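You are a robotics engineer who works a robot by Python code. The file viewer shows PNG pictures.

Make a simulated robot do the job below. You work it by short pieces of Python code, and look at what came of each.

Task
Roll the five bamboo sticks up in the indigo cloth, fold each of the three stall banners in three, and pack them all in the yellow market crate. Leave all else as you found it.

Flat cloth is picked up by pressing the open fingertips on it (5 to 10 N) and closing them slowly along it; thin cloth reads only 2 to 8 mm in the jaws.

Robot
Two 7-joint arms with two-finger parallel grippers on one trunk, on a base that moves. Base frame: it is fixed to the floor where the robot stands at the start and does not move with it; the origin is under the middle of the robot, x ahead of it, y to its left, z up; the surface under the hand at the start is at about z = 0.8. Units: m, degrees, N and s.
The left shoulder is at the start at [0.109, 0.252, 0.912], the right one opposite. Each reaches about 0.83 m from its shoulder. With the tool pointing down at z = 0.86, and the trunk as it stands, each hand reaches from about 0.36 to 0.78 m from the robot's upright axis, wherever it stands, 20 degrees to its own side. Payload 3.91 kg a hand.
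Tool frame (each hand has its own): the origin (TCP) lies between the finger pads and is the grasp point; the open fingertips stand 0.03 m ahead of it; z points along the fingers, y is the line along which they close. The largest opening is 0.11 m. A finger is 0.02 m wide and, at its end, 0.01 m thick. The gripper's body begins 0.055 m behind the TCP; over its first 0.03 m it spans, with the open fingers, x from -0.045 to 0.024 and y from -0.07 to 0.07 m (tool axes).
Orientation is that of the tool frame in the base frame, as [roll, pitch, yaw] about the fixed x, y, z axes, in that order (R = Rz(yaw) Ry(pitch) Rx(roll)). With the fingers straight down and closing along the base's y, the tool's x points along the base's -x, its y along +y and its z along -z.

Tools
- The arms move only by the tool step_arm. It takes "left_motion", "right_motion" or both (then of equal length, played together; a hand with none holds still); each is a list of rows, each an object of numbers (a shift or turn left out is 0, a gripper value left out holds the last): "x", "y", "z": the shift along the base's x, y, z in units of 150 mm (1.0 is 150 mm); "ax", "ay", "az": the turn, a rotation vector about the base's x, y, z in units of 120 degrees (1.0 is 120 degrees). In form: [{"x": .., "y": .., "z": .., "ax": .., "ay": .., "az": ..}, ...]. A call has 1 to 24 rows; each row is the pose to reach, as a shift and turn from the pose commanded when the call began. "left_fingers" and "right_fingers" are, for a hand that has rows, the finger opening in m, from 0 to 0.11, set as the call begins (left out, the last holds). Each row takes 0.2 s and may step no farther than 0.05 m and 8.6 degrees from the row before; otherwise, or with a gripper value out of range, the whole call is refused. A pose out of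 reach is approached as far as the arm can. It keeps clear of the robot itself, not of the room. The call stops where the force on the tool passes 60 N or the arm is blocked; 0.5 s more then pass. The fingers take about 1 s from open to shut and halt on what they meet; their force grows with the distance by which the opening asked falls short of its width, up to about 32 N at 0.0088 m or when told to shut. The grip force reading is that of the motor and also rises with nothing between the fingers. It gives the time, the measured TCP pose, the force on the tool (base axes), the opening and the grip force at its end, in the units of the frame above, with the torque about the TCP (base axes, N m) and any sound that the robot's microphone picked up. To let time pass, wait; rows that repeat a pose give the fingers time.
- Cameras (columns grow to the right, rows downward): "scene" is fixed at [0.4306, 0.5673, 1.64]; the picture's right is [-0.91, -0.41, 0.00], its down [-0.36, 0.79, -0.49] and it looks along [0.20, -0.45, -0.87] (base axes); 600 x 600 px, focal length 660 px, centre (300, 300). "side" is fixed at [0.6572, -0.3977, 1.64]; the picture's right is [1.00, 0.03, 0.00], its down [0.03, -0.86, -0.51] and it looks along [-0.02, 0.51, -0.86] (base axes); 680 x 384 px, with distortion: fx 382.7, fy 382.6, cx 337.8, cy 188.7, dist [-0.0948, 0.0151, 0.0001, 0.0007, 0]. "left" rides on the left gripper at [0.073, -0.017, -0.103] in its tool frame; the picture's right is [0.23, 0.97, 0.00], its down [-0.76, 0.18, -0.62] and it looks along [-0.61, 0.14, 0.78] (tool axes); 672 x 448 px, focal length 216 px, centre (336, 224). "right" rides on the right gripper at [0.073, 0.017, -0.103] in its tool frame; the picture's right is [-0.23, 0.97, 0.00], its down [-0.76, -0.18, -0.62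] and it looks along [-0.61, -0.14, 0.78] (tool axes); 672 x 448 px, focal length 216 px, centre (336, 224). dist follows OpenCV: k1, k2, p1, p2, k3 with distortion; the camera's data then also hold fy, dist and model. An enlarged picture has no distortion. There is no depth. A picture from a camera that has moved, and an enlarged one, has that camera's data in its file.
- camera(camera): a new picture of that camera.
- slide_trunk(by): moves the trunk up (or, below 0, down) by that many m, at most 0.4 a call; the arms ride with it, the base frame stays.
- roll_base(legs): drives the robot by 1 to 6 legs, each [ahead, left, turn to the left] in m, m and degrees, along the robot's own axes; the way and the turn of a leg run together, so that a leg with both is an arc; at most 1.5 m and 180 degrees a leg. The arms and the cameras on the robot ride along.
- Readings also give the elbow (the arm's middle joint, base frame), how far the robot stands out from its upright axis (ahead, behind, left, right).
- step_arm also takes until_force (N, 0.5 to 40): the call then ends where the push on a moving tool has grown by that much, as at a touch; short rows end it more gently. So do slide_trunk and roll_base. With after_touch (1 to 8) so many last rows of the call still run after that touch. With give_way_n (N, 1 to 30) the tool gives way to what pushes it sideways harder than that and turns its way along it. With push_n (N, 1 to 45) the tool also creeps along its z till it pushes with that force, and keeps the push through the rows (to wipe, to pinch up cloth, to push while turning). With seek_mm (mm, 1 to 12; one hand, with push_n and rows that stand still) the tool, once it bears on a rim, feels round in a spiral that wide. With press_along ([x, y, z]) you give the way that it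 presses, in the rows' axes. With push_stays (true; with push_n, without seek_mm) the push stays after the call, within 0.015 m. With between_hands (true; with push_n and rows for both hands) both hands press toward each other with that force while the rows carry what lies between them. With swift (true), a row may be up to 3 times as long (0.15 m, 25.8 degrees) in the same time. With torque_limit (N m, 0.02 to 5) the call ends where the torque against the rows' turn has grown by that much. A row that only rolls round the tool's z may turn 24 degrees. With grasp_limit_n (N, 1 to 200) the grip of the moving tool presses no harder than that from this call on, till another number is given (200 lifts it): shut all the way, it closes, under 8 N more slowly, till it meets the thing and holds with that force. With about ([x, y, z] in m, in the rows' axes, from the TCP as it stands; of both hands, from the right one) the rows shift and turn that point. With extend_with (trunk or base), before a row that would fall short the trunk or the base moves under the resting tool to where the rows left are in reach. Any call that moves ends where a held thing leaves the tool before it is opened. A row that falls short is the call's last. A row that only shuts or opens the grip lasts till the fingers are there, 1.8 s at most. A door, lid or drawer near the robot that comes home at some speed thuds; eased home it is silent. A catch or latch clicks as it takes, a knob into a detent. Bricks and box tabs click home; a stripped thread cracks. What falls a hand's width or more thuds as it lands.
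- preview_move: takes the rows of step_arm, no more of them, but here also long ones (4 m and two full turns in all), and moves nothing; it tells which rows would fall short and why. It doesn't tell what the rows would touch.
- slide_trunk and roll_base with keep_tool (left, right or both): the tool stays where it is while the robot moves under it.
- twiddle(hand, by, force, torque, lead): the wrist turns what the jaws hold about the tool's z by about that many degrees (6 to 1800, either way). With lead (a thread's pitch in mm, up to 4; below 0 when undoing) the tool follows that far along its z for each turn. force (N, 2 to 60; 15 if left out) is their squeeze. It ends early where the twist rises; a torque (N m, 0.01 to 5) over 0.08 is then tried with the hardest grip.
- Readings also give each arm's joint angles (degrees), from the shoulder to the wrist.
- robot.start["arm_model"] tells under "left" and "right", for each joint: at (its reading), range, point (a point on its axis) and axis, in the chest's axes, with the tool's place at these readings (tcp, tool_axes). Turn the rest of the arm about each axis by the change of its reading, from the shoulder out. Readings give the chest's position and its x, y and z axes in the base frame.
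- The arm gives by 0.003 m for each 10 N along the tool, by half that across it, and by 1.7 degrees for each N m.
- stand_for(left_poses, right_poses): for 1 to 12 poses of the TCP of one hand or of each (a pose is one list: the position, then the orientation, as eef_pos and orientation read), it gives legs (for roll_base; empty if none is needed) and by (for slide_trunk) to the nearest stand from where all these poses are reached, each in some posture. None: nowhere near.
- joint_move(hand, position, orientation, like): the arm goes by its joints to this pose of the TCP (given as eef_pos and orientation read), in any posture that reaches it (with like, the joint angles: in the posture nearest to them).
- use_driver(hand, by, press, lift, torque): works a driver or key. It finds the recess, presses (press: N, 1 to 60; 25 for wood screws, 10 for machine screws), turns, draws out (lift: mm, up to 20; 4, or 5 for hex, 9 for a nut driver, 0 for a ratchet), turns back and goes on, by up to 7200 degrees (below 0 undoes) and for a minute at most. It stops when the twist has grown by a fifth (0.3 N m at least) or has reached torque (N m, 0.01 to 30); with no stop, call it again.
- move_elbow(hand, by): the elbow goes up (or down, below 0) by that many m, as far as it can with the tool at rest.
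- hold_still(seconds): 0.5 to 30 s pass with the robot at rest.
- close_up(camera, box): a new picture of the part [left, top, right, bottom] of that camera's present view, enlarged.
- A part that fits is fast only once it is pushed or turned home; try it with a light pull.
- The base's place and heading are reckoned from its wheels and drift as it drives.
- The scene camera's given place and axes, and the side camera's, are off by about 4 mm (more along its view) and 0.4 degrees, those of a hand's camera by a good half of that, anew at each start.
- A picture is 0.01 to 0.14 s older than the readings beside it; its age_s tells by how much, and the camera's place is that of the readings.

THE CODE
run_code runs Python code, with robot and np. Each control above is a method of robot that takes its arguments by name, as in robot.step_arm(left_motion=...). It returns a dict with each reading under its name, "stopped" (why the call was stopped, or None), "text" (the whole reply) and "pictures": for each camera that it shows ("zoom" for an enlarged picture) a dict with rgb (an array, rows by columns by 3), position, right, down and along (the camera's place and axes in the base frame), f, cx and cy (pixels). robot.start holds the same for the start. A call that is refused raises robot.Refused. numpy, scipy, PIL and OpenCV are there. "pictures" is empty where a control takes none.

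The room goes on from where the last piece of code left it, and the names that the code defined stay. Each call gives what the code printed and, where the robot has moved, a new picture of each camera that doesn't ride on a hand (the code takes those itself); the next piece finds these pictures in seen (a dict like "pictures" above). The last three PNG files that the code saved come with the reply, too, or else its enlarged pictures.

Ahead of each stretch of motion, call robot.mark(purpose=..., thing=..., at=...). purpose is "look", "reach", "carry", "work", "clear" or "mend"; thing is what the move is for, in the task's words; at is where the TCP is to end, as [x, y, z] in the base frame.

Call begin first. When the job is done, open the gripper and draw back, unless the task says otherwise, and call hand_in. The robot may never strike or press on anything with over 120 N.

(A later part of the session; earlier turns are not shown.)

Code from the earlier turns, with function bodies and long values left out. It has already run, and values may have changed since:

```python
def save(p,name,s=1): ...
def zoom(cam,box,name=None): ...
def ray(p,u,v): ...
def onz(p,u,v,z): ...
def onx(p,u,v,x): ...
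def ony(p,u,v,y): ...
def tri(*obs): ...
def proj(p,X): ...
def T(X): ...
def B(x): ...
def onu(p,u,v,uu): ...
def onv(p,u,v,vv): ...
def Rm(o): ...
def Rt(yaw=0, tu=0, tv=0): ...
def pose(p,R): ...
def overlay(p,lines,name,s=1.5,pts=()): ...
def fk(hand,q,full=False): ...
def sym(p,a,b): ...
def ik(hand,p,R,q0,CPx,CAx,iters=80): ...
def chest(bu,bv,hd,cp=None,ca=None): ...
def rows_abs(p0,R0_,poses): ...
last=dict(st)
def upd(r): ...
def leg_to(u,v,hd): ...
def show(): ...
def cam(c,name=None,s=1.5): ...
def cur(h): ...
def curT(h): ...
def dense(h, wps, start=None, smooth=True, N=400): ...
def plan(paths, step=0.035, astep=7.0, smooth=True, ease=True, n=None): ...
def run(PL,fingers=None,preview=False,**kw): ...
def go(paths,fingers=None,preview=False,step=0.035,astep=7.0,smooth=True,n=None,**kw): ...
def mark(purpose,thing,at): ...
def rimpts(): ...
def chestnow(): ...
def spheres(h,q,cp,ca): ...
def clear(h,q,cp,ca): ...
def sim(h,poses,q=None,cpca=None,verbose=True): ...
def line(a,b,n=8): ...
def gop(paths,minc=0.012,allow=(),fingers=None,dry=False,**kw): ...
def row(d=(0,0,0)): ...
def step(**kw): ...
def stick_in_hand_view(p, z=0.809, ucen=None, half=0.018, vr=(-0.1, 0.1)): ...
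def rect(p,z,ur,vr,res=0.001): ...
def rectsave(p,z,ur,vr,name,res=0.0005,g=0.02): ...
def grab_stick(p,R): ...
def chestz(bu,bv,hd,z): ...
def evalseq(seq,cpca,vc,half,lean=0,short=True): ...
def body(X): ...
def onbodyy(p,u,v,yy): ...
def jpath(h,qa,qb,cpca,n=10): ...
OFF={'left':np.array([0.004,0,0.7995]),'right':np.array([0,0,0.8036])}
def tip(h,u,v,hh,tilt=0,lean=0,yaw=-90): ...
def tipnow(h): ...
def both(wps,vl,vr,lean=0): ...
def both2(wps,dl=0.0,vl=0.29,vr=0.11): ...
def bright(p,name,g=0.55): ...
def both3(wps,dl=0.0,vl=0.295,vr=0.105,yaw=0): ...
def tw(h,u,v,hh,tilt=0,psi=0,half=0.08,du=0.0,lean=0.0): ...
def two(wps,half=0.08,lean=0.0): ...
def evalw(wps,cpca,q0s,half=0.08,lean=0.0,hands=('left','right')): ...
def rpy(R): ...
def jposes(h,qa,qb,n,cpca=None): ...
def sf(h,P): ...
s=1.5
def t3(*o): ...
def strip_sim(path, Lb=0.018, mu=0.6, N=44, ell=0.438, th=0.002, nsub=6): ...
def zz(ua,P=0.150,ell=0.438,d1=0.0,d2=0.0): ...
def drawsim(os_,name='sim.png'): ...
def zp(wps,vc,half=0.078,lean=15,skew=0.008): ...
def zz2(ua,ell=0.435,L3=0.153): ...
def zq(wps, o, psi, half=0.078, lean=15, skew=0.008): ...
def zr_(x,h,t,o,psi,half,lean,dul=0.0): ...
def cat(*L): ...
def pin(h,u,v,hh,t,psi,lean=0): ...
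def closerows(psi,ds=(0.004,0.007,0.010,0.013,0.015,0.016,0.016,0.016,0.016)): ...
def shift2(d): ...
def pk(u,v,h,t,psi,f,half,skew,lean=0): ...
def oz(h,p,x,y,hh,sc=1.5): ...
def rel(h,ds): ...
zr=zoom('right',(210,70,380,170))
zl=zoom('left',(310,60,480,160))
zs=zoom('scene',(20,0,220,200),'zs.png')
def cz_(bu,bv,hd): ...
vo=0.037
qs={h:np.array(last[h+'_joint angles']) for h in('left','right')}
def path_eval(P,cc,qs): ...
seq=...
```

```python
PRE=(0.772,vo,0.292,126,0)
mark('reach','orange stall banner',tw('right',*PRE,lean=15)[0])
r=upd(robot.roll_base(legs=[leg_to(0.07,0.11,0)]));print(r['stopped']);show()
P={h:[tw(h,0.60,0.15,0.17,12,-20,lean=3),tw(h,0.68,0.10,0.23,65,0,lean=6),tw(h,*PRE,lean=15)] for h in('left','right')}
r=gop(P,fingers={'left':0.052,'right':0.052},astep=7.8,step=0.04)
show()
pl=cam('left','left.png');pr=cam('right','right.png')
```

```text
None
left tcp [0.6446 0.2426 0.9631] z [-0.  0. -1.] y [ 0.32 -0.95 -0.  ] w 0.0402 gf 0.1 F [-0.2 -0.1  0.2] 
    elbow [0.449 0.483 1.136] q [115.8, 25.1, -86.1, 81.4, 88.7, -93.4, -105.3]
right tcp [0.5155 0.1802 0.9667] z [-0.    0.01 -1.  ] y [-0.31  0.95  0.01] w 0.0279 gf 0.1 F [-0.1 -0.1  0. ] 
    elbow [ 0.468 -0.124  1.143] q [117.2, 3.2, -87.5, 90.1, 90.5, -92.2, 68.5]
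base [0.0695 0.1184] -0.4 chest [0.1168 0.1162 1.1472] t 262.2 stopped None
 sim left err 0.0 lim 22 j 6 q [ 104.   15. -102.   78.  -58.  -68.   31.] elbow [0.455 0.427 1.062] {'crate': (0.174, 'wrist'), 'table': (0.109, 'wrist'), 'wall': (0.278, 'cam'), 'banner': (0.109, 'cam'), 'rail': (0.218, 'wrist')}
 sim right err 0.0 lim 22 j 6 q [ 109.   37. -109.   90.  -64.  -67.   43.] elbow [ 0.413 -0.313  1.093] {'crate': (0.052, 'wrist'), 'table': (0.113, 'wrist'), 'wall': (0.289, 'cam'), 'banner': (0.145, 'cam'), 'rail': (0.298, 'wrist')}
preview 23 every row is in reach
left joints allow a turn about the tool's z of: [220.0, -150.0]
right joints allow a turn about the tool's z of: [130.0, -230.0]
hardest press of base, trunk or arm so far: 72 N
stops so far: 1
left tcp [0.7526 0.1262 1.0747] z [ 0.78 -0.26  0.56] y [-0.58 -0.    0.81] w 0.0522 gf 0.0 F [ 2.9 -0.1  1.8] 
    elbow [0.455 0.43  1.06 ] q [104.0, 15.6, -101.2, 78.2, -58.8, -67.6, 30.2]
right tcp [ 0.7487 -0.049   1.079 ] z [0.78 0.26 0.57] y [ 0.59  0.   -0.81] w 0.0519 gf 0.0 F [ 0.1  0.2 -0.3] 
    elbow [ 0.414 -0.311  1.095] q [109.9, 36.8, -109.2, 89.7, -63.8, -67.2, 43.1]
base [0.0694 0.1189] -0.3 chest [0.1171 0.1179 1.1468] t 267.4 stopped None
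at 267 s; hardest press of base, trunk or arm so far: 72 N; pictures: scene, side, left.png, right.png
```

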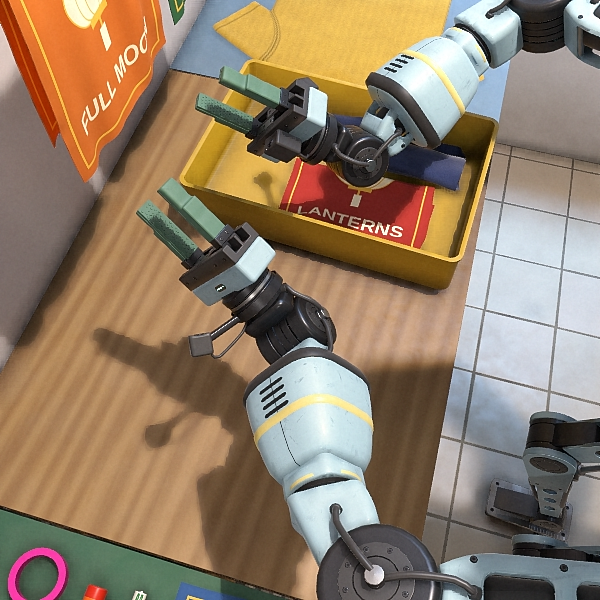

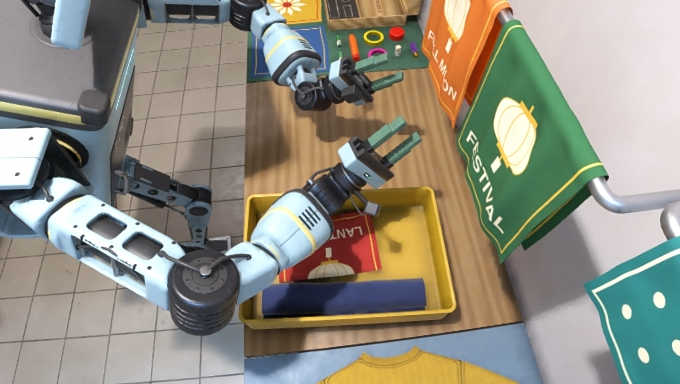

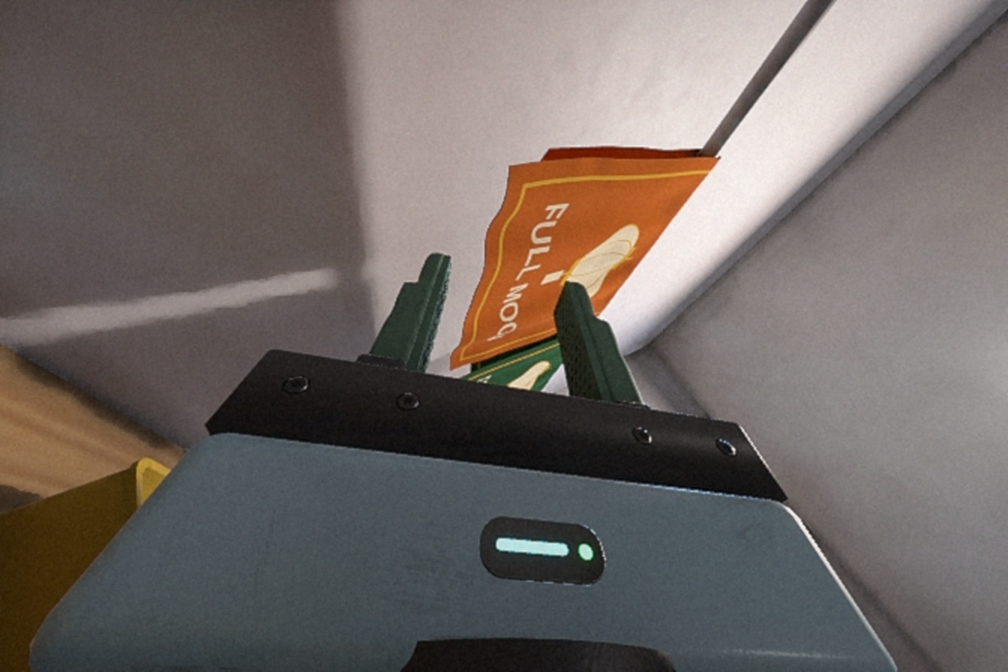

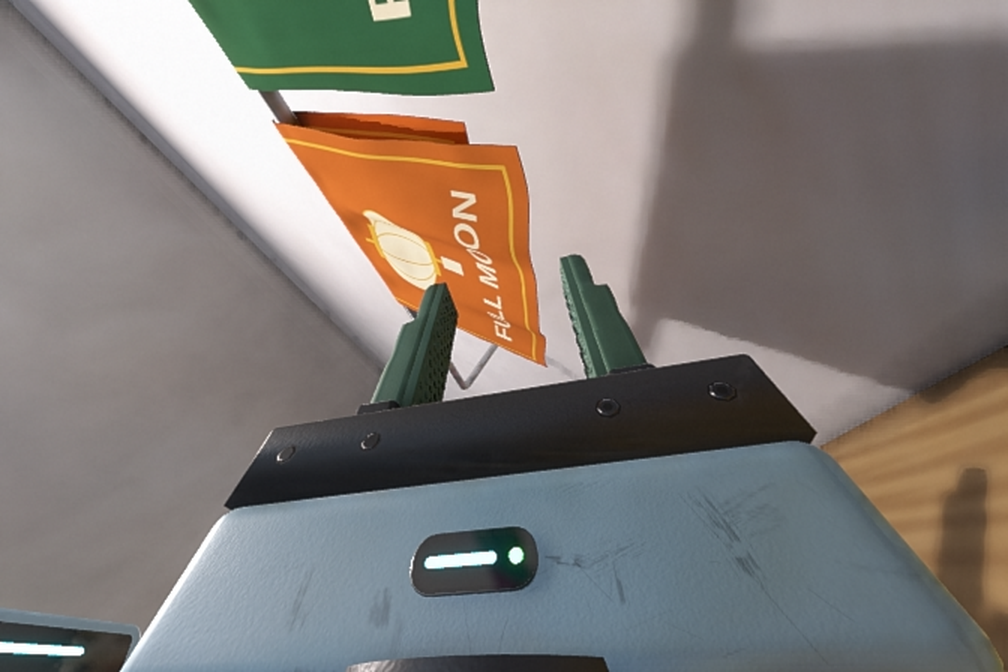

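```python
def cor(p,h):
    q=dict(p);q['position']=np.array(p['position'])-B(OFF[h]-np.array([0,0,0.8]));return q
plc,prc=cor(pl,'left'),cor(pr,'right')
Rc=t3((plc,450/s,369/s),(prc,516/s,146/s));Lc=t3((plc,510/s,166/s),(prc,546/s,366/s));print(Rc,Lc)
print('with scene',t3((zs,438,126),(prc,516/s,146/s)),t3((zs,438,126),(plc,450/s,369/s)),t3((zs,196,549),(prc,546/s,366/s)),t3((zs,196,549),(plc,510/s,166/s)))
print([T(onz(prc,x/s,y/s,Rc[0][2])).round(3)[:2].tolist() for x,y in[(516,146),(525,175),(529,200),(529,245),(536,280)]])
print([T(onz(plc,x/s,y/s,Lc[0][2])).round(3)[:2].tolist() for x,y in[(510,166),(507,190),(500,210),(487,235),(483,270)]])
pl0,pr0=plc,prc
```

```text
(array([ 0.8316, -0.0725,  1.1134]), [0.0013, 0.0013]) (array([0.8257, 0.1434, 1.1233]), [0.0008, 0.0008])
with scene (array([ 0.8347, -0.0714,  1.1183]), [0.0014, 0.0014]) (array([ 0.8364, -0.0781,  1.1145]), [0.0013, 0.0013]) (array([0.8291, 0.1516, 1.1272]), [0.0003, 0.0003]) (array([0.8299, 0.1454, 1.1233]), [0.0037, 0.0037])
[[0.83, -0.073], [0.833, -0.057], [0.832, -0.042], [0.824, -0.017], [0.824, 0.014]]
[[0.827, 0.143], [0.825, 0.131], [0.827, 0.117], [0.834, 0.094], [0.829, 0.067]]
at 267 s; hardest press of base, trunk or arm so far: 72 N; pictures: none, as the robot has not moved
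```

```python
vo=0.036
G={'left':[tw('left',0.832,vo,0.344,131,lean=15,half=0.079)],'right':[tw('right',0.840,vo,0.342,131,lean=15,half=0.079)]}
mark('reach','orange stall banner',G['right'][0][0])
r=gop(G,step=0.025)
zl=zoom('left',(240,100,450,290)); zr=zoom('right',(230,100,440,290))
r=step(left_motion=[row()],right_motion=[row()],left_fingers=0.0,right_fingers=0.0,grasp_limit_n=24)
show()
zl=zoom('left',(260,130,420,280),'zl.png'); zr=zoom('right',(260,130,420,280),'zr.png')
```

```text
sim left err 0.0 lim 31 j 2 q [ 108.    8. -101.   57.  -64.  -61.   42.] elbow [0.465 0.383 1.082] {'crate': (0.179, 'wrist'), 'table': (0.115, 'wrist'), 'wall': (0.217, 'cam'), 'banner': (0.063, 'cam'), 'rail': (0.268, 'cam')}
 sim right err 0.0 lim 38 j 3 q [ 113.   28. -108.   69.  -68.  -62.   55.] elbow [ 0.44  -0.266  1.107] {'crate': (0.056, 'wrist'), 'table': (0.118, 'wrist'), 'wall': (0.213, 'cam'), 'banner': (0.059, 'cam'), 'rail': (0.265, 'cam')}
preview 5 every row is in reach
left joints allow a turn about the tool's z of: [230.0, -130.0]
right joints allow a turn about the tool's z of: [120.0, -240.0]
hardest press of base, trunk or arm so far: 72 N
stops so far: 1
left tcp [0.814  0.1218 1.1238] z [ 0.73 -0.26  0.64] y [-0.66 -0.    0.75] w 0.0018 gf 32.0 F [ 2.9 -0.   2. ] 
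    elbow [0.464 0.382 1.082] q [107.7, 7.2, -100.9, 56.8, -64.0, -61.5, 42.6]
right tcp [ 0.8181 -0.0516  1.1259] z [0.73 0.26 0.63] y [ 0.66 -0.   -0.75] w 0.0021 gf 19.3 F [ 0.   0.  -0.2] 
    elbow [ 0.438 -0.266  1.104] q [111.6, 28.2, -106.3, 68.6, -68.9, -61.5, 54.6]
base [0.0695 0.1189] -0.3 chest [0.1169 0.1178 1.1479] t 271.2 stopped None
at 272 s; hardest press of base, trunk or arm so far: 72 N; pictures: scene, side, zl.png, zr.png
```

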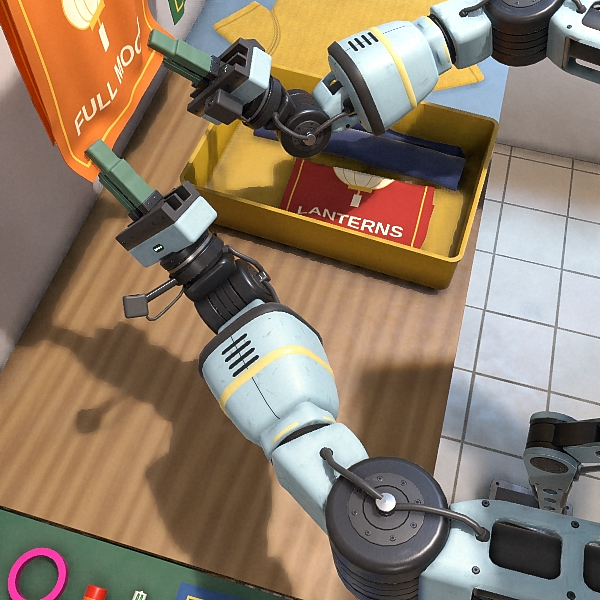

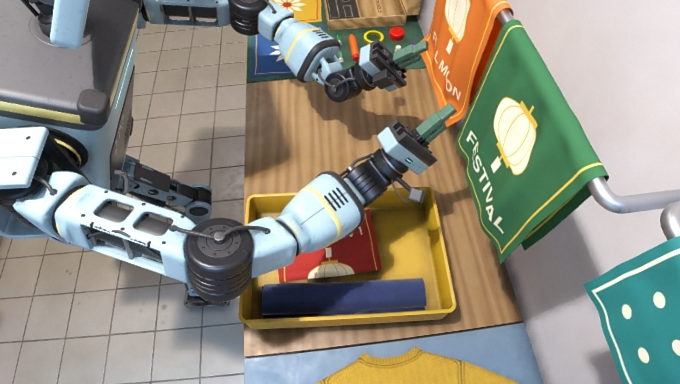

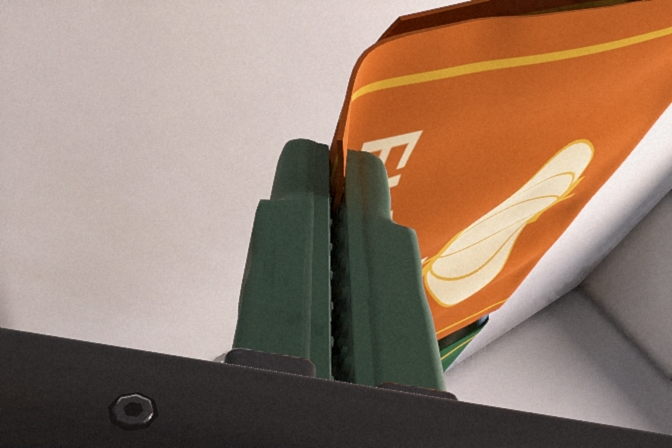

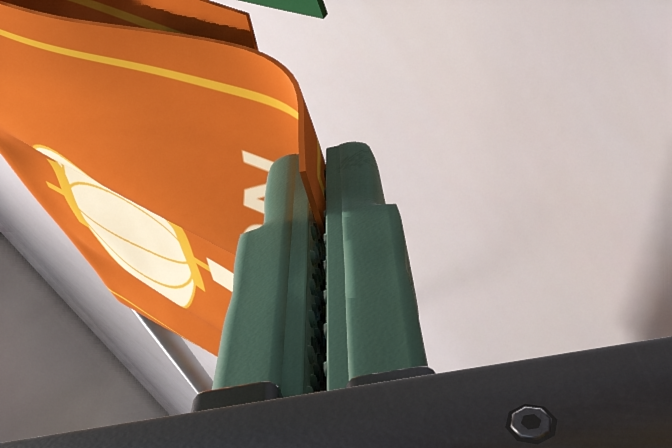

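```python
W=two([(0.74,0.044,0.36,110,0),(0.635,0.075,0.435,84,0),(0.555,0.125,0.495,64,0)],half=0.078,lean=15)
mark('carry','orange stall banner off the rail',W['right'][-1][0])
r=gop(W,step=0.03,astep=6.5)
show()
pl=cam('left','left.png');pr=cam('right','right.png')
```

```text
sim left err 0.0001 lim 18 j 4 q [139.  35. -62. 123.  66. -93. -14.] elbow [0.395 0.54  1.262] {'crate': (0.195, 'wrist'), 'table': (0.155, 'wrist'), 'wall': (0.237, 'cam'), 'banner': (0.077, 'cam'), 'rail': (0.271, 'cam')}
 sim right err 0.0001 lim 8 j 1 q [162.  37. -88. 122.  75. -75.  -6.] elbow [ 0.33  -0.313  1.342] {'crate': (0.091, 'wrist'), 'table': (0.158, 'wrist'), 'wall': (0.234, 'cam'), 'banner': (0.074, 'cam'), 'rail': (0.268, 'cam')}
preview 14 right hand would fall short: row 14 (row 14: the arm would meet the robot's body; short by 0.016 m and 3.0 degrees; the last pose is in reach with the trunk moved by 0.05 m; with extend_with the robot looks for a place from which the rows are in reach)
Traceback (most recent call last):
  File "code154", line 3, in <module>
    r=gop(W,step=0.03,astep=6.5)
  File "code22", line 11, in gop
    if 'every row is in reach' not in r['text']: raise RuntimeError('not in reach')
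                                                 ^^^^^^^^^^^^^^^^^^^^^^^^^^^^^^^^^^
RuntimeError: not in reach
at 272 s; hardest press of base, trunk or arm so far: 72 N; pictures: scene, side
```

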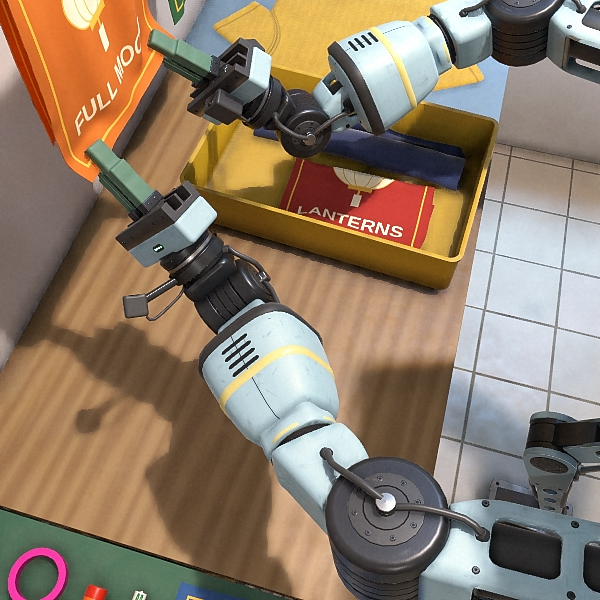

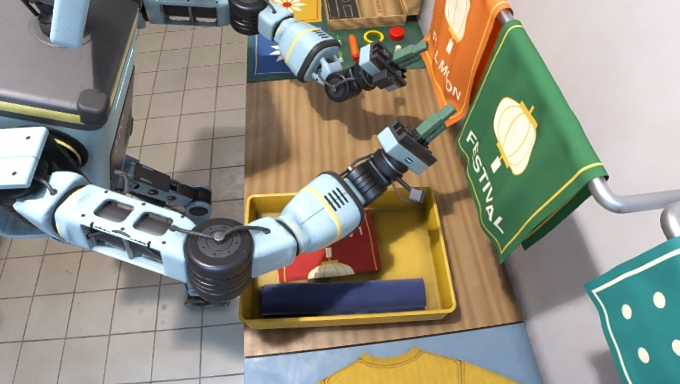

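```python
for e in[(0.56,0.115,0.475,62,0),(0.565,0.12,0.48,66,0),(0.555,0.11,0.47,58,0)]:
    W=two([(0.74,0.044,0.355,110,0),(0.635,0.072,0.42,84,0),e],half=0.078,lean=15)
    print(e);r=gop(W,step=0.03,astep=6.5,dry=True)
```

```text
(0.56, 0.115, 0.475, 62, 0)
 sim left err 0.0001 lim 18 j 4 q [137.  34. -63. 123.  65. -94. -13.] elbow [0.405 0.532 1.252] {'crate': (0.195, 'wrist'), 'table': (0.154, 'wrist'), 'wall': (0.237, 'cam'), 'banner': (0.078, 'cam'), 'rail': (0.272, 'cam')}
 sim right err 0.0001 lim 10 j 1 q [160.  39. -89. 124.  74. -74.  -6.] elbow [ 0.333 -0.322  1.331] {'crate': (0.09, 'wrist'), 'table': (0.157, 'wrist'), 'wall': (0.235, 'cam'), 'banner': (0.074, 'cam'), 'rail': (0.268, 'cam')}
preview 13 every row is in reach
(0.565, 0.12, 0.48, 66, 0)
 sim left err 0.0001 lim 17 j 4 q [136.  35. -64. 125.  61. -92. -13.] elbow [0.402 0.539 1.249] {'crate': (0.195, 'wrist'), 'table': (0.154, 'wrist'), 'wall': (0.237, 'cam'), 'banner': (0.078, 'cam'), 'rail': (0.272, 'cam')}
 sim right err 0.0001 lim 10 j 1 q [160.  39. -89. 125.  69. -74.  -4.] elbow [ 0.336 -0.319  1.33 ] {'crate': (0.09, 'wrist'), 'table': (0.157, 'wrist'), 'wall': (0.235, 'cam'), 'banner': (0.074, 'cam'), 'rail': (0.268, 'cam')}
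preview 13 every row is in reach
(0.555, 0.11, 0.47, 58, 0)
 sim left err 0.0001 lim 18 j 4 q [137.  32. -62. 121.  68. -95. -12.] elbow [0.408 0.525 1.255] {'crate': (0.195, 'wrist'), 'table': (0.154, 'wrist'), 'wall': (0.236, 'cam'), 'banner': (0.077, 'cam'), 'rail': (0.272, 'cam')}
 sim right err 0.0 lim 9 j 1 q [161.  40. -88. 122.  79. -75.  -8.] elbow [ 0.329 -0.325  1.331] {'crate': (0.09, 'wrist'), 'table': (0.157, 'wrist'), 'wall': (0.234, 'cam'), 'banner': (0.074, 'cam'), 'rail': (0.268, 'cam')}
preview 14 every row is in reach
at 272 s; hardest press of base, trunk or arm so far: 72 N; pictures: scene, side
```

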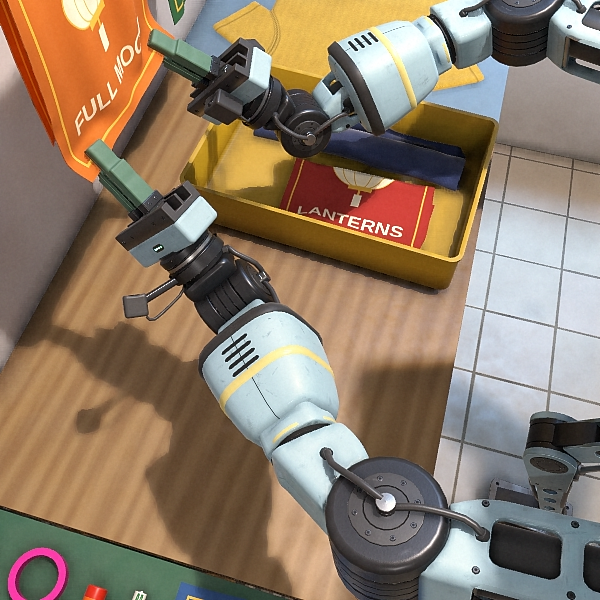

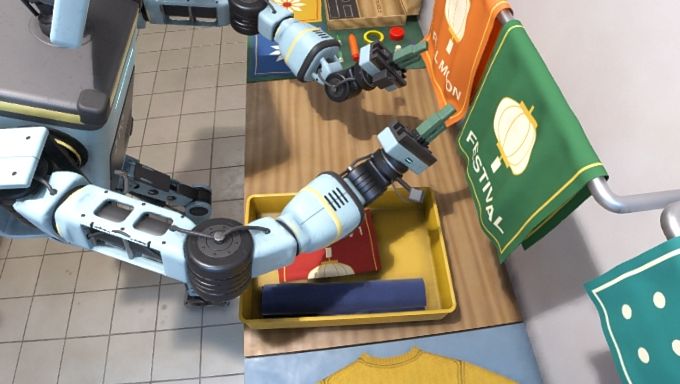

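```python
W=two([(0.74,0.044,0.355,110,0),(0.635,0.072,0.42,84,0),(0.56,0.12,0.476,64,0)],half=0.078,lean=15)
mark('carry','orange stall banner off the rail',W['right'][-1][0])
r=gop(W,step=0.03,astep=6.5)
show()
pl=cam('left','left.png');pr=cam('right','right.png')
```

```text
sim left err 0.0001 lim 17 j 4 q [136.  35. -63. 125.  63. -93. -13.] elbow [0.402 0.538 1.25 ] {'crate': (0.195, 'wrist'), 'table': (0.154, 'wrist'), 'wall': (0.237, 'cam'), 'banner': (0.078, 'cam'), 'rail': (0.272, 'cam')}
 sim right err 0.0001 lim 10 j 1 q [160.  39. -88. 124.  72. -75.  -5.] elbow [ 0.335 -0.319  1.331] {'crate': (0.091, 'wrist'), 'table': (0.157, 'wrist'), 'wall': (0.235, 'cam'), 'banner': (0.075, 'cam'), 'rail': (0.268, 'cam')}
preview 13 every row is in reach
left joints allow a turn about the tool's z of: [170.0, -200.0]
right joints allow a turn about the tool's z of: [200.0, -170.0]
hardest press of base, trunk or arm so far: 72 N
stops so far: 1
left tcp [0.538  0.206  1.2884] z [ 0.87 -0.26 -0.42] y [0.43 0.   0.9 ] w 0.0018 gf 31.9 F [2.4 0.3 1.4] 
    elbow [0.396 0.541 1.256] q [138.4, 35.7, -65.2, 125.0, 63.3, -91.5, -11.7]
right tcp [0.5356 0.0331 1.2913] z [ 0.87  0.25 -0.42] y [-0.43 -0.   -0.9 ] w 0.0018 gf 31.8 F [ 0.2 -0.4 -0.5] 
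    elbow [ 0.357 -0.317  1.307] q [152.5, 38.1, -80.3, 124.5, 68.6, -80.7, -6.9]
base [0.0695 0.1189] -0.3 chest [0.1169 0.1175 1.1472] t 275.0 stopped None
at 276 s; hardest press of base, trunk or arm so far: 72 N; pictures: scene, side, left.png, right.png
```

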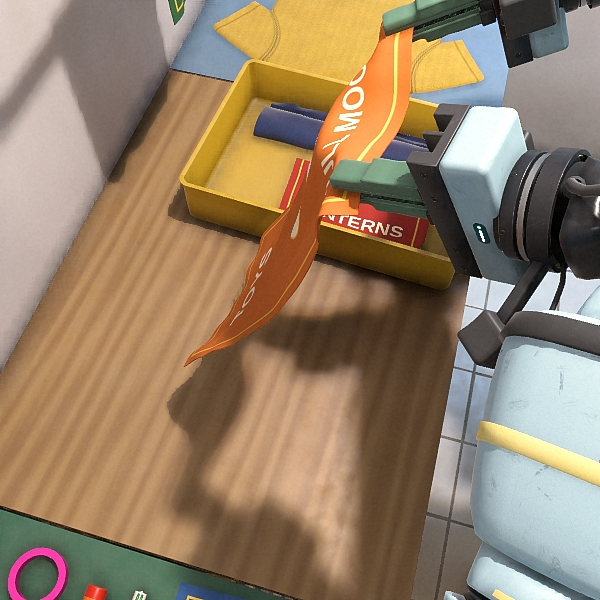

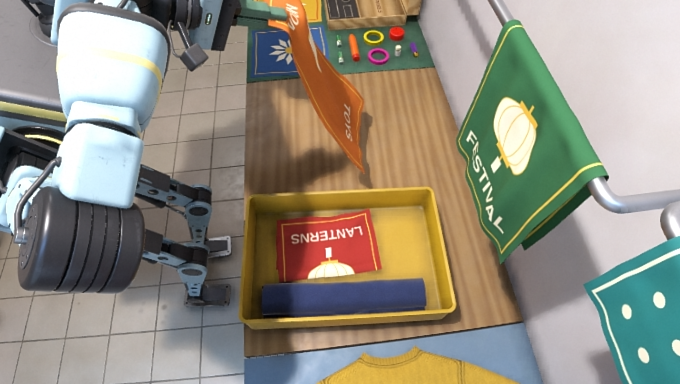

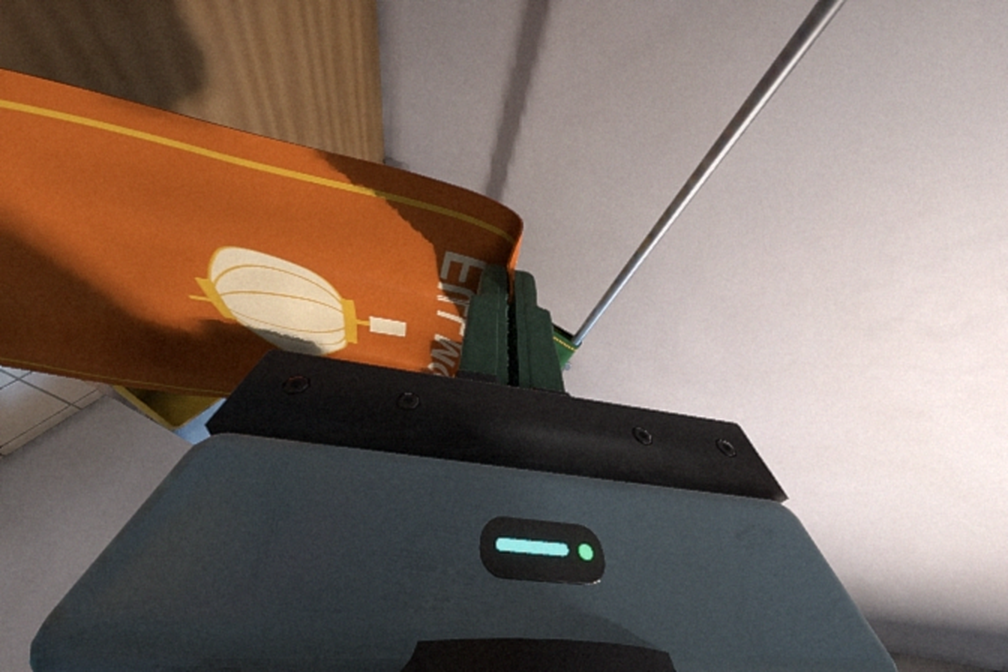

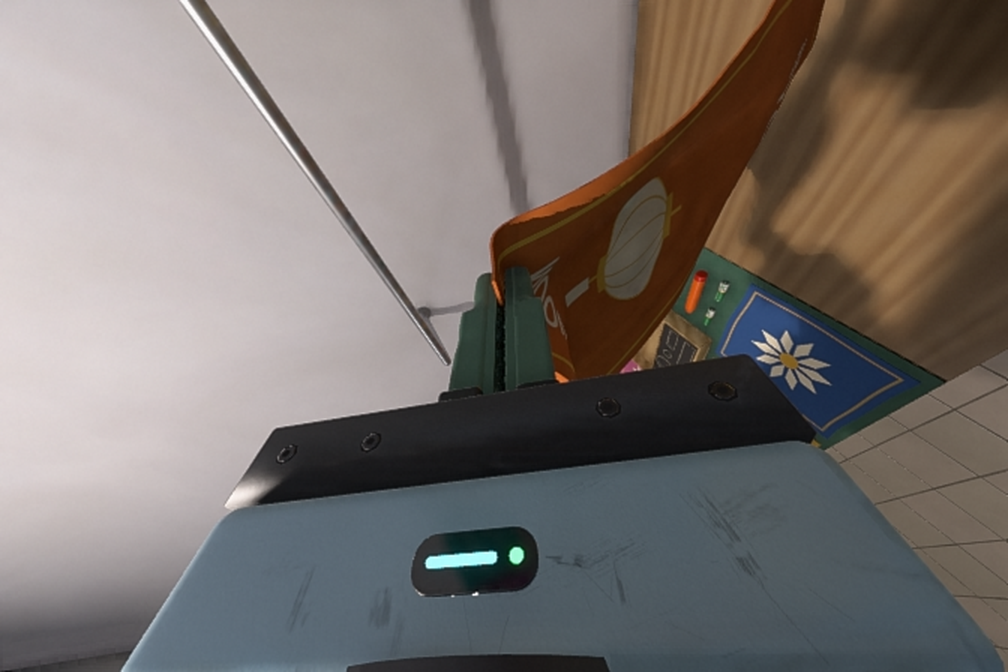

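```python
VL=0.20
A=zp([(0.785,0.457,55)],VL,skew=0.0)
mark('carry','orange stall banner to the folding place',A['right'][-1][0])
r=gop(A,n=11,dry=True)
PLa=plan(A,n=11,ease=False)
r=run(PLa)
r=upd(robot.hold_still(seconds=2.0))
show()
zd=zoom('side',(330,60,450,180),'zd.png');zr=zoom('right',(470,0,672,170),'zr.png');zl=zoom('left',(0,0,240,200),'zl.png')
```

```text
sim left err 0.0 lim 21 j 4 q [130.  31. -69.  77.  69. -71. -51.] elbow [0.423 0.518 1.22 ] {'crate': (0.501, 'upper'), 'table': (0.34, 'upper'), 'wall': (0.293, 'cam'), 'banner': (0.12, 'cam'), 'rail': (0.138, 'cam')}
 sim right err 0.0 lim 18 j 1 q [141.  11. -85.  65.  72. -64. -37.] elbow [ 0.435 -0.167  1.279] {'crate': (0.299, 'upper'), 'table': (0.361, 'upper'), 'wall': (0.297, 'cam'), 'banner': (0.124, 'cam'), 'rail': (0.142, 'cam')}
preview 11 every row is in reach
left joints allow a turn about the tool's z of: [120.0, -270.0]
right joints allow a turn about the tool's z of: [240.0, -130.0]
hardest press of base, trunk or arm so far: 72 N
stops so far: 1
left tcp [0.7651 0.286  1.2731] z [ 0.79 -0.26 -0.55] y [ 0.57 -0.    0.82] w 0.0018 gf 32.1 F [1.9 0.4 1.1] 
    elbow [0.424 0.518 1.218] q [130.1, 31.1, -67.6, 77.3, 68.0, -71.3, -50.9]
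right tcp [0.7606 0.1145 1.2773] z [ 0.79  0.26 -0.55] y [-0.57 -0.   -0.82] w 0.0018 gf 32.1 F [-0.2 -0.1 -0.3] 
    elbow [ 0.435 -0.168  1.278] q [141.1, 10.7, -85.1, 65.7, 71.5, -64.4, -36.3]
base [0.0695 0.1189] -0.3 chest [0.1169 0.1175 1.1468] t 281.7 stopped None
at 283 s; hardest press of base, trunk or arm so far: 72 N; pictures: scene, side, zd.png, zr.png, zl.png
```

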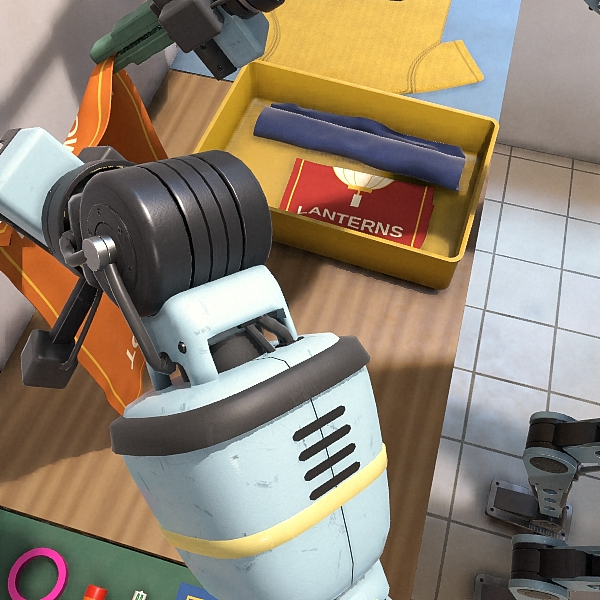

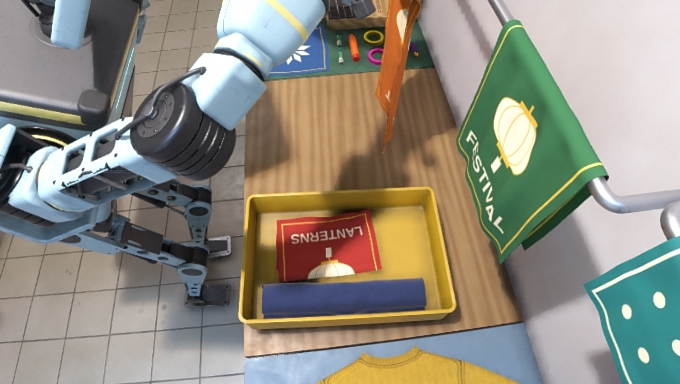

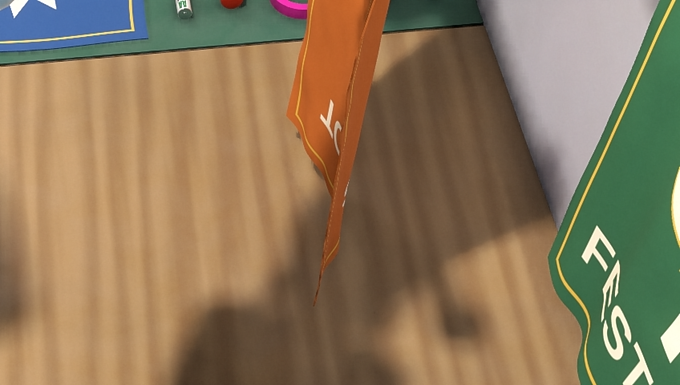

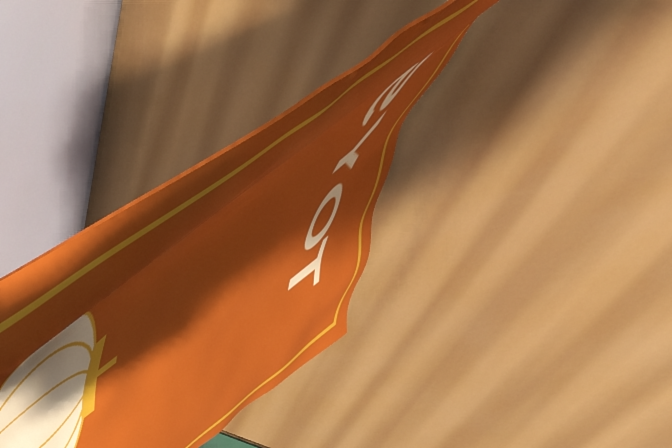

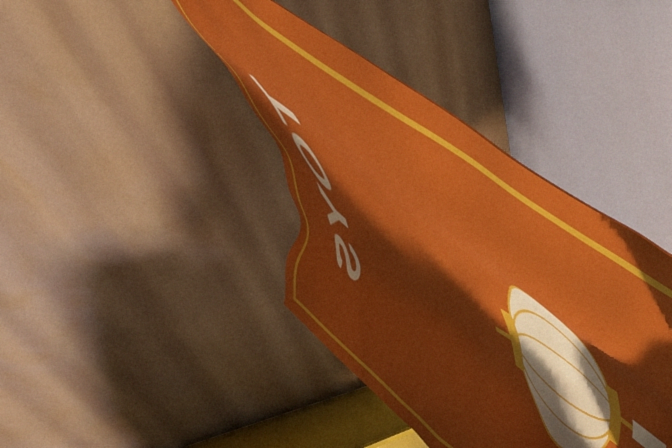

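```python
print(t3((zd,315,306),(zl,286,304)),t3((zd,287,116),(zr,346,333)))
print([T(onv(zd,315,306,vv)).round(3) for vv in(0.075,0.085,0.095)])
Z1=[(0.755,0.428,53),(0.715,0.410,50),(0.645,0.400,44),(0.60,0.372,36),(0.528,0.296,24),(0.530,0.272,23)]
r=gop(zp(Z1+[(0.56,0.262,26),(0.64,0.18,30),(0.70,0.12,28),(0.57,0.022,38)],VL,skew=0.0),dry=True,step=0.02)
```

```text
(array([0.7745, 0.0817, 0.8272]), [0.0014, 0.0014]) (array([0.7835, 0.3119, 0.8119]), [0.0071, 0.0071])
[array([0.774, 0.075, 0.837]), array([0.777, 0.085, 0.823]), array([0.78 , 0.095, 0.808])]
 sim left err 0.0 lim 18 j 4 q [ 86.  53. -84. 126.  30. -61. -12.] elbow [0.328 0.619 1.026] {'crate': (0.327, 'wrist'), 'table': (0.076, 'cam'), 'wall': (0.3, 'cam'), 'banner': (0.127, 'cam'), 'rail': (0.148, 'cam')}
 sim right err 0.0 lim 27 j 1 q [ 107.   22. -106.  116.   31.  -69.   15.] elbow [ 0.447 -0.233  1.074] {'crate': (0.034, 'cam'), 'table': (0.08, 'cam'), 'wall': (0.305, 'cam'), 'banner': (0.132, 'cam'), 'rail': (0.151, 'cam')}
preview 38 every row is in reach
at 283 s; hardest press of base, trunk or arm so far: 72 N; pictures: scene, side
```

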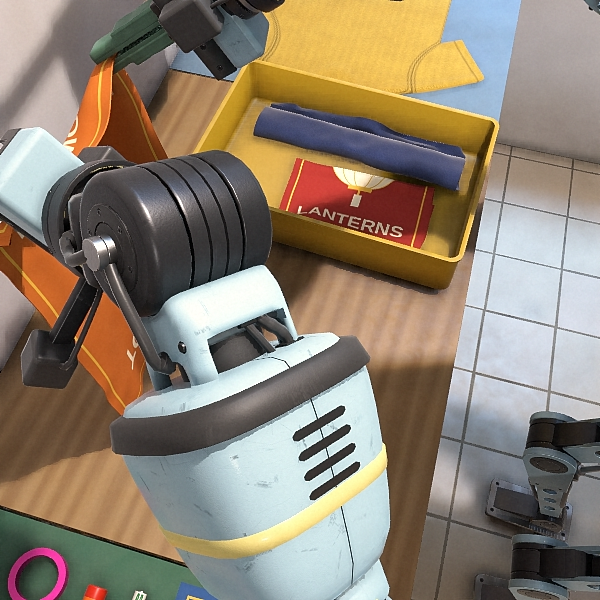

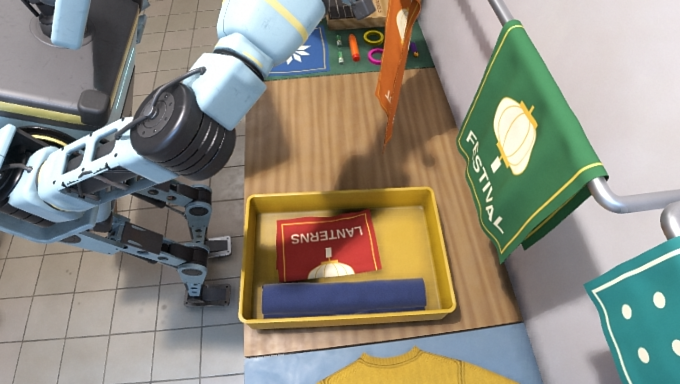

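```python
SKW=-0.004
Z1=[(0.755,0.431,53),(0.715,0.413,50),(0.645,0.403,44),(0.60,0.375,36),(0.525,0.296,24)]
A=zp(Z1,VL,skew=SKW)
mark('work','orange stall banner, first fold',A['right'][-1][0])
r=gop(A,step=0.018)
show()
zd=zoom('side',(270,80,400,190),'zd.png');rectsave(zd,0.803,(0.48,0.76),(0.02,0.38),'r1.png',res=0.0005)
```

```text
sim left err 0.0001 lim 18 j 4 q [123.  51. -66. 126.  91. -90. -17.] elbow [0.365 0.61  1.174] {'crate': (0.496, 'wrist'), 'table': (0.305, 'elbow'), 'wall': (0.3, 'cam'), 'banner': (0.127, 'cam'), 'rail': (0.147, 'cam')}
 sim right err 0.0002 lim 27 j 1 q [137.  24. -83. 115.  89. -81.   1.] elbow [ 0.43  -0.241  1.251] {'crate': (0.286, 'upper'), 'table': (0.353, 'upper'), 'wall': (0.304, 'cam'), 'banner': (0.131, 'cam'), 'rail': (0.15, 'cam')}
preview 18 every row is in reach
left joints allow a turn about the tool's z of: [150.0, -190.0]
right joints allow a turn about the tool's z of: [170.0, -170.0]
hardest press of base, trunk or arm so far: 72 N
stops so far: 1
left tcp [0.5171 0.2854 1.124 ] z [ 0.39 -0.26 -0.88] y [0.92 0.   0.4 ] w 0.0018 gf 32.0 F [0.9 0.2 1. ] 
    elbow [0.364 0.611 1.177] q [123.2, 51.0, -66.9, 125.8, 91.3, -89.7, -16.9]
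right tcp [0.5135 0.1141 1.124 ] z [ 0.39  0.26 -0.88] y [-0.92  0.   -0.4 ] w 0.0018 gf 31.9 F [ 0.   0.  -0.1] 
    elbow [ 0.431 -0.241  1.25 ] q [136.5, 23.7, -82.7, 114.9, 88.9, -81.3, 1.1]
base [0.0695 0.1189] -0.3 chest [0.1167 0.1174 1.1475] t 286.9 stopped None
at 287 s; hardest press of base, trunk or arm so far: 72 N; pictures: scene, side, zd.png, r1.png
```

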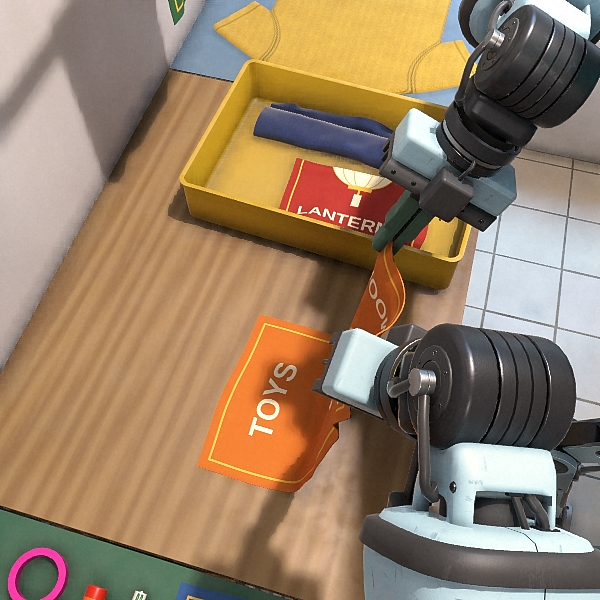

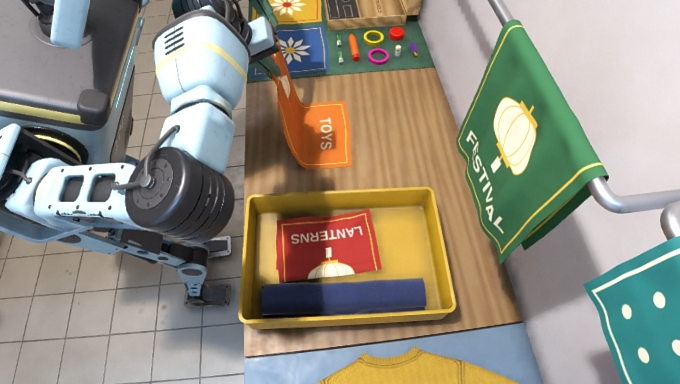

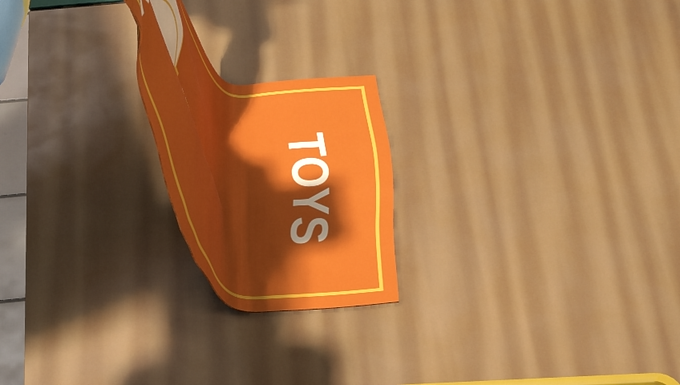

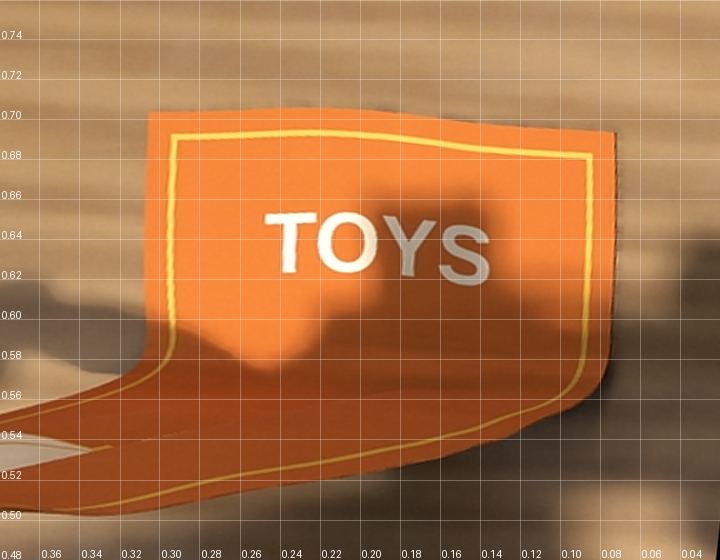

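```python
O=(0.693,0.196);PSI=-1.5
A=zq([(-0.170,0.279,23),(-0.158,0.270,23),(-0.126,0.266,25),(-0.093,0.235,28),(-0.048,0.190,32)],O,PSI,skew=SKW)
mark('work','orange stall banner, first fold',A['right'][-1][0])
r=gop(A,step=0.017)
show()
zd=zoom('side',(270,80,400,190),'zd.png');rectsave(zd,0.803,(0.48,0.76),(0.02,0.38),'r1.png',res=0.0005);pl=cam('left','left.png')
```

```text
sim left err 0.0001 lim 18 j 4 q [110.  47. -76. 112.  68. -72. -30.] elbow [0.381 0.594 1.117] {'crate': (0.417, 'wrist'), 'table': (0.247, 'elbow'), 'wall': (0.399, 'cam'), 'banner': (0.228, 'cam'), 'rail': (0.291, 'wrist')}
 sim right err 0.0001 lim 28 j 4 q [125.  22. -94. 104.  67. -68.  -5.] elbow [ 0.45  -0.233  1.183] {'crate': (0.184, 'cam'), 'table': (0.255, 'cam'), 'wall': (0.413, 'cam'), 'banner': (0.242, 'cam'), 'rail': (0.301, 'wrist')}
preview 12 every row is in reach
left joints allow a turn about the tool's z of: [140.0, -230.0]
right joints allow a turn about the tool's z of: [230.0, -170.0]
hardest press of base, trunk or arm so far: 72 N
stops so far: 1
left tcp [0.6365 0.2838 1.0157] z [ 0.5  -0.27 -0.82] y [ 0.85 -0.03  0.53] w 0.0018 gf 31.9 F [1.1 0.2 0.7] 
    elbow [0.383 0.594 1.115] q [110.3, 47.4, -75.3, 112.1, 68.9, -72.3, -30.6]
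right tcp [0.6273 0.1121 1.0161] z [ 0.52  0.24 -0.82] y [-0.85  0.02 -0.53] w 0.0018 gf 31.9 F [-0.1  0.  -0.1] 
    elbow [ 0.451 -0.233  1.186] q [126.4, 22.1, -95.0, 103.6, 67.6, -68.1, -5.4]
base [0.0694 0.1189] -0.3 chest [0.1174 0.1177 1.1447] t 290.4 stopped None
at 290 s; hardest press of base, trunk or arm so far: 72 N; pictures: scene, side, zd.png, r1.png, left.png
```

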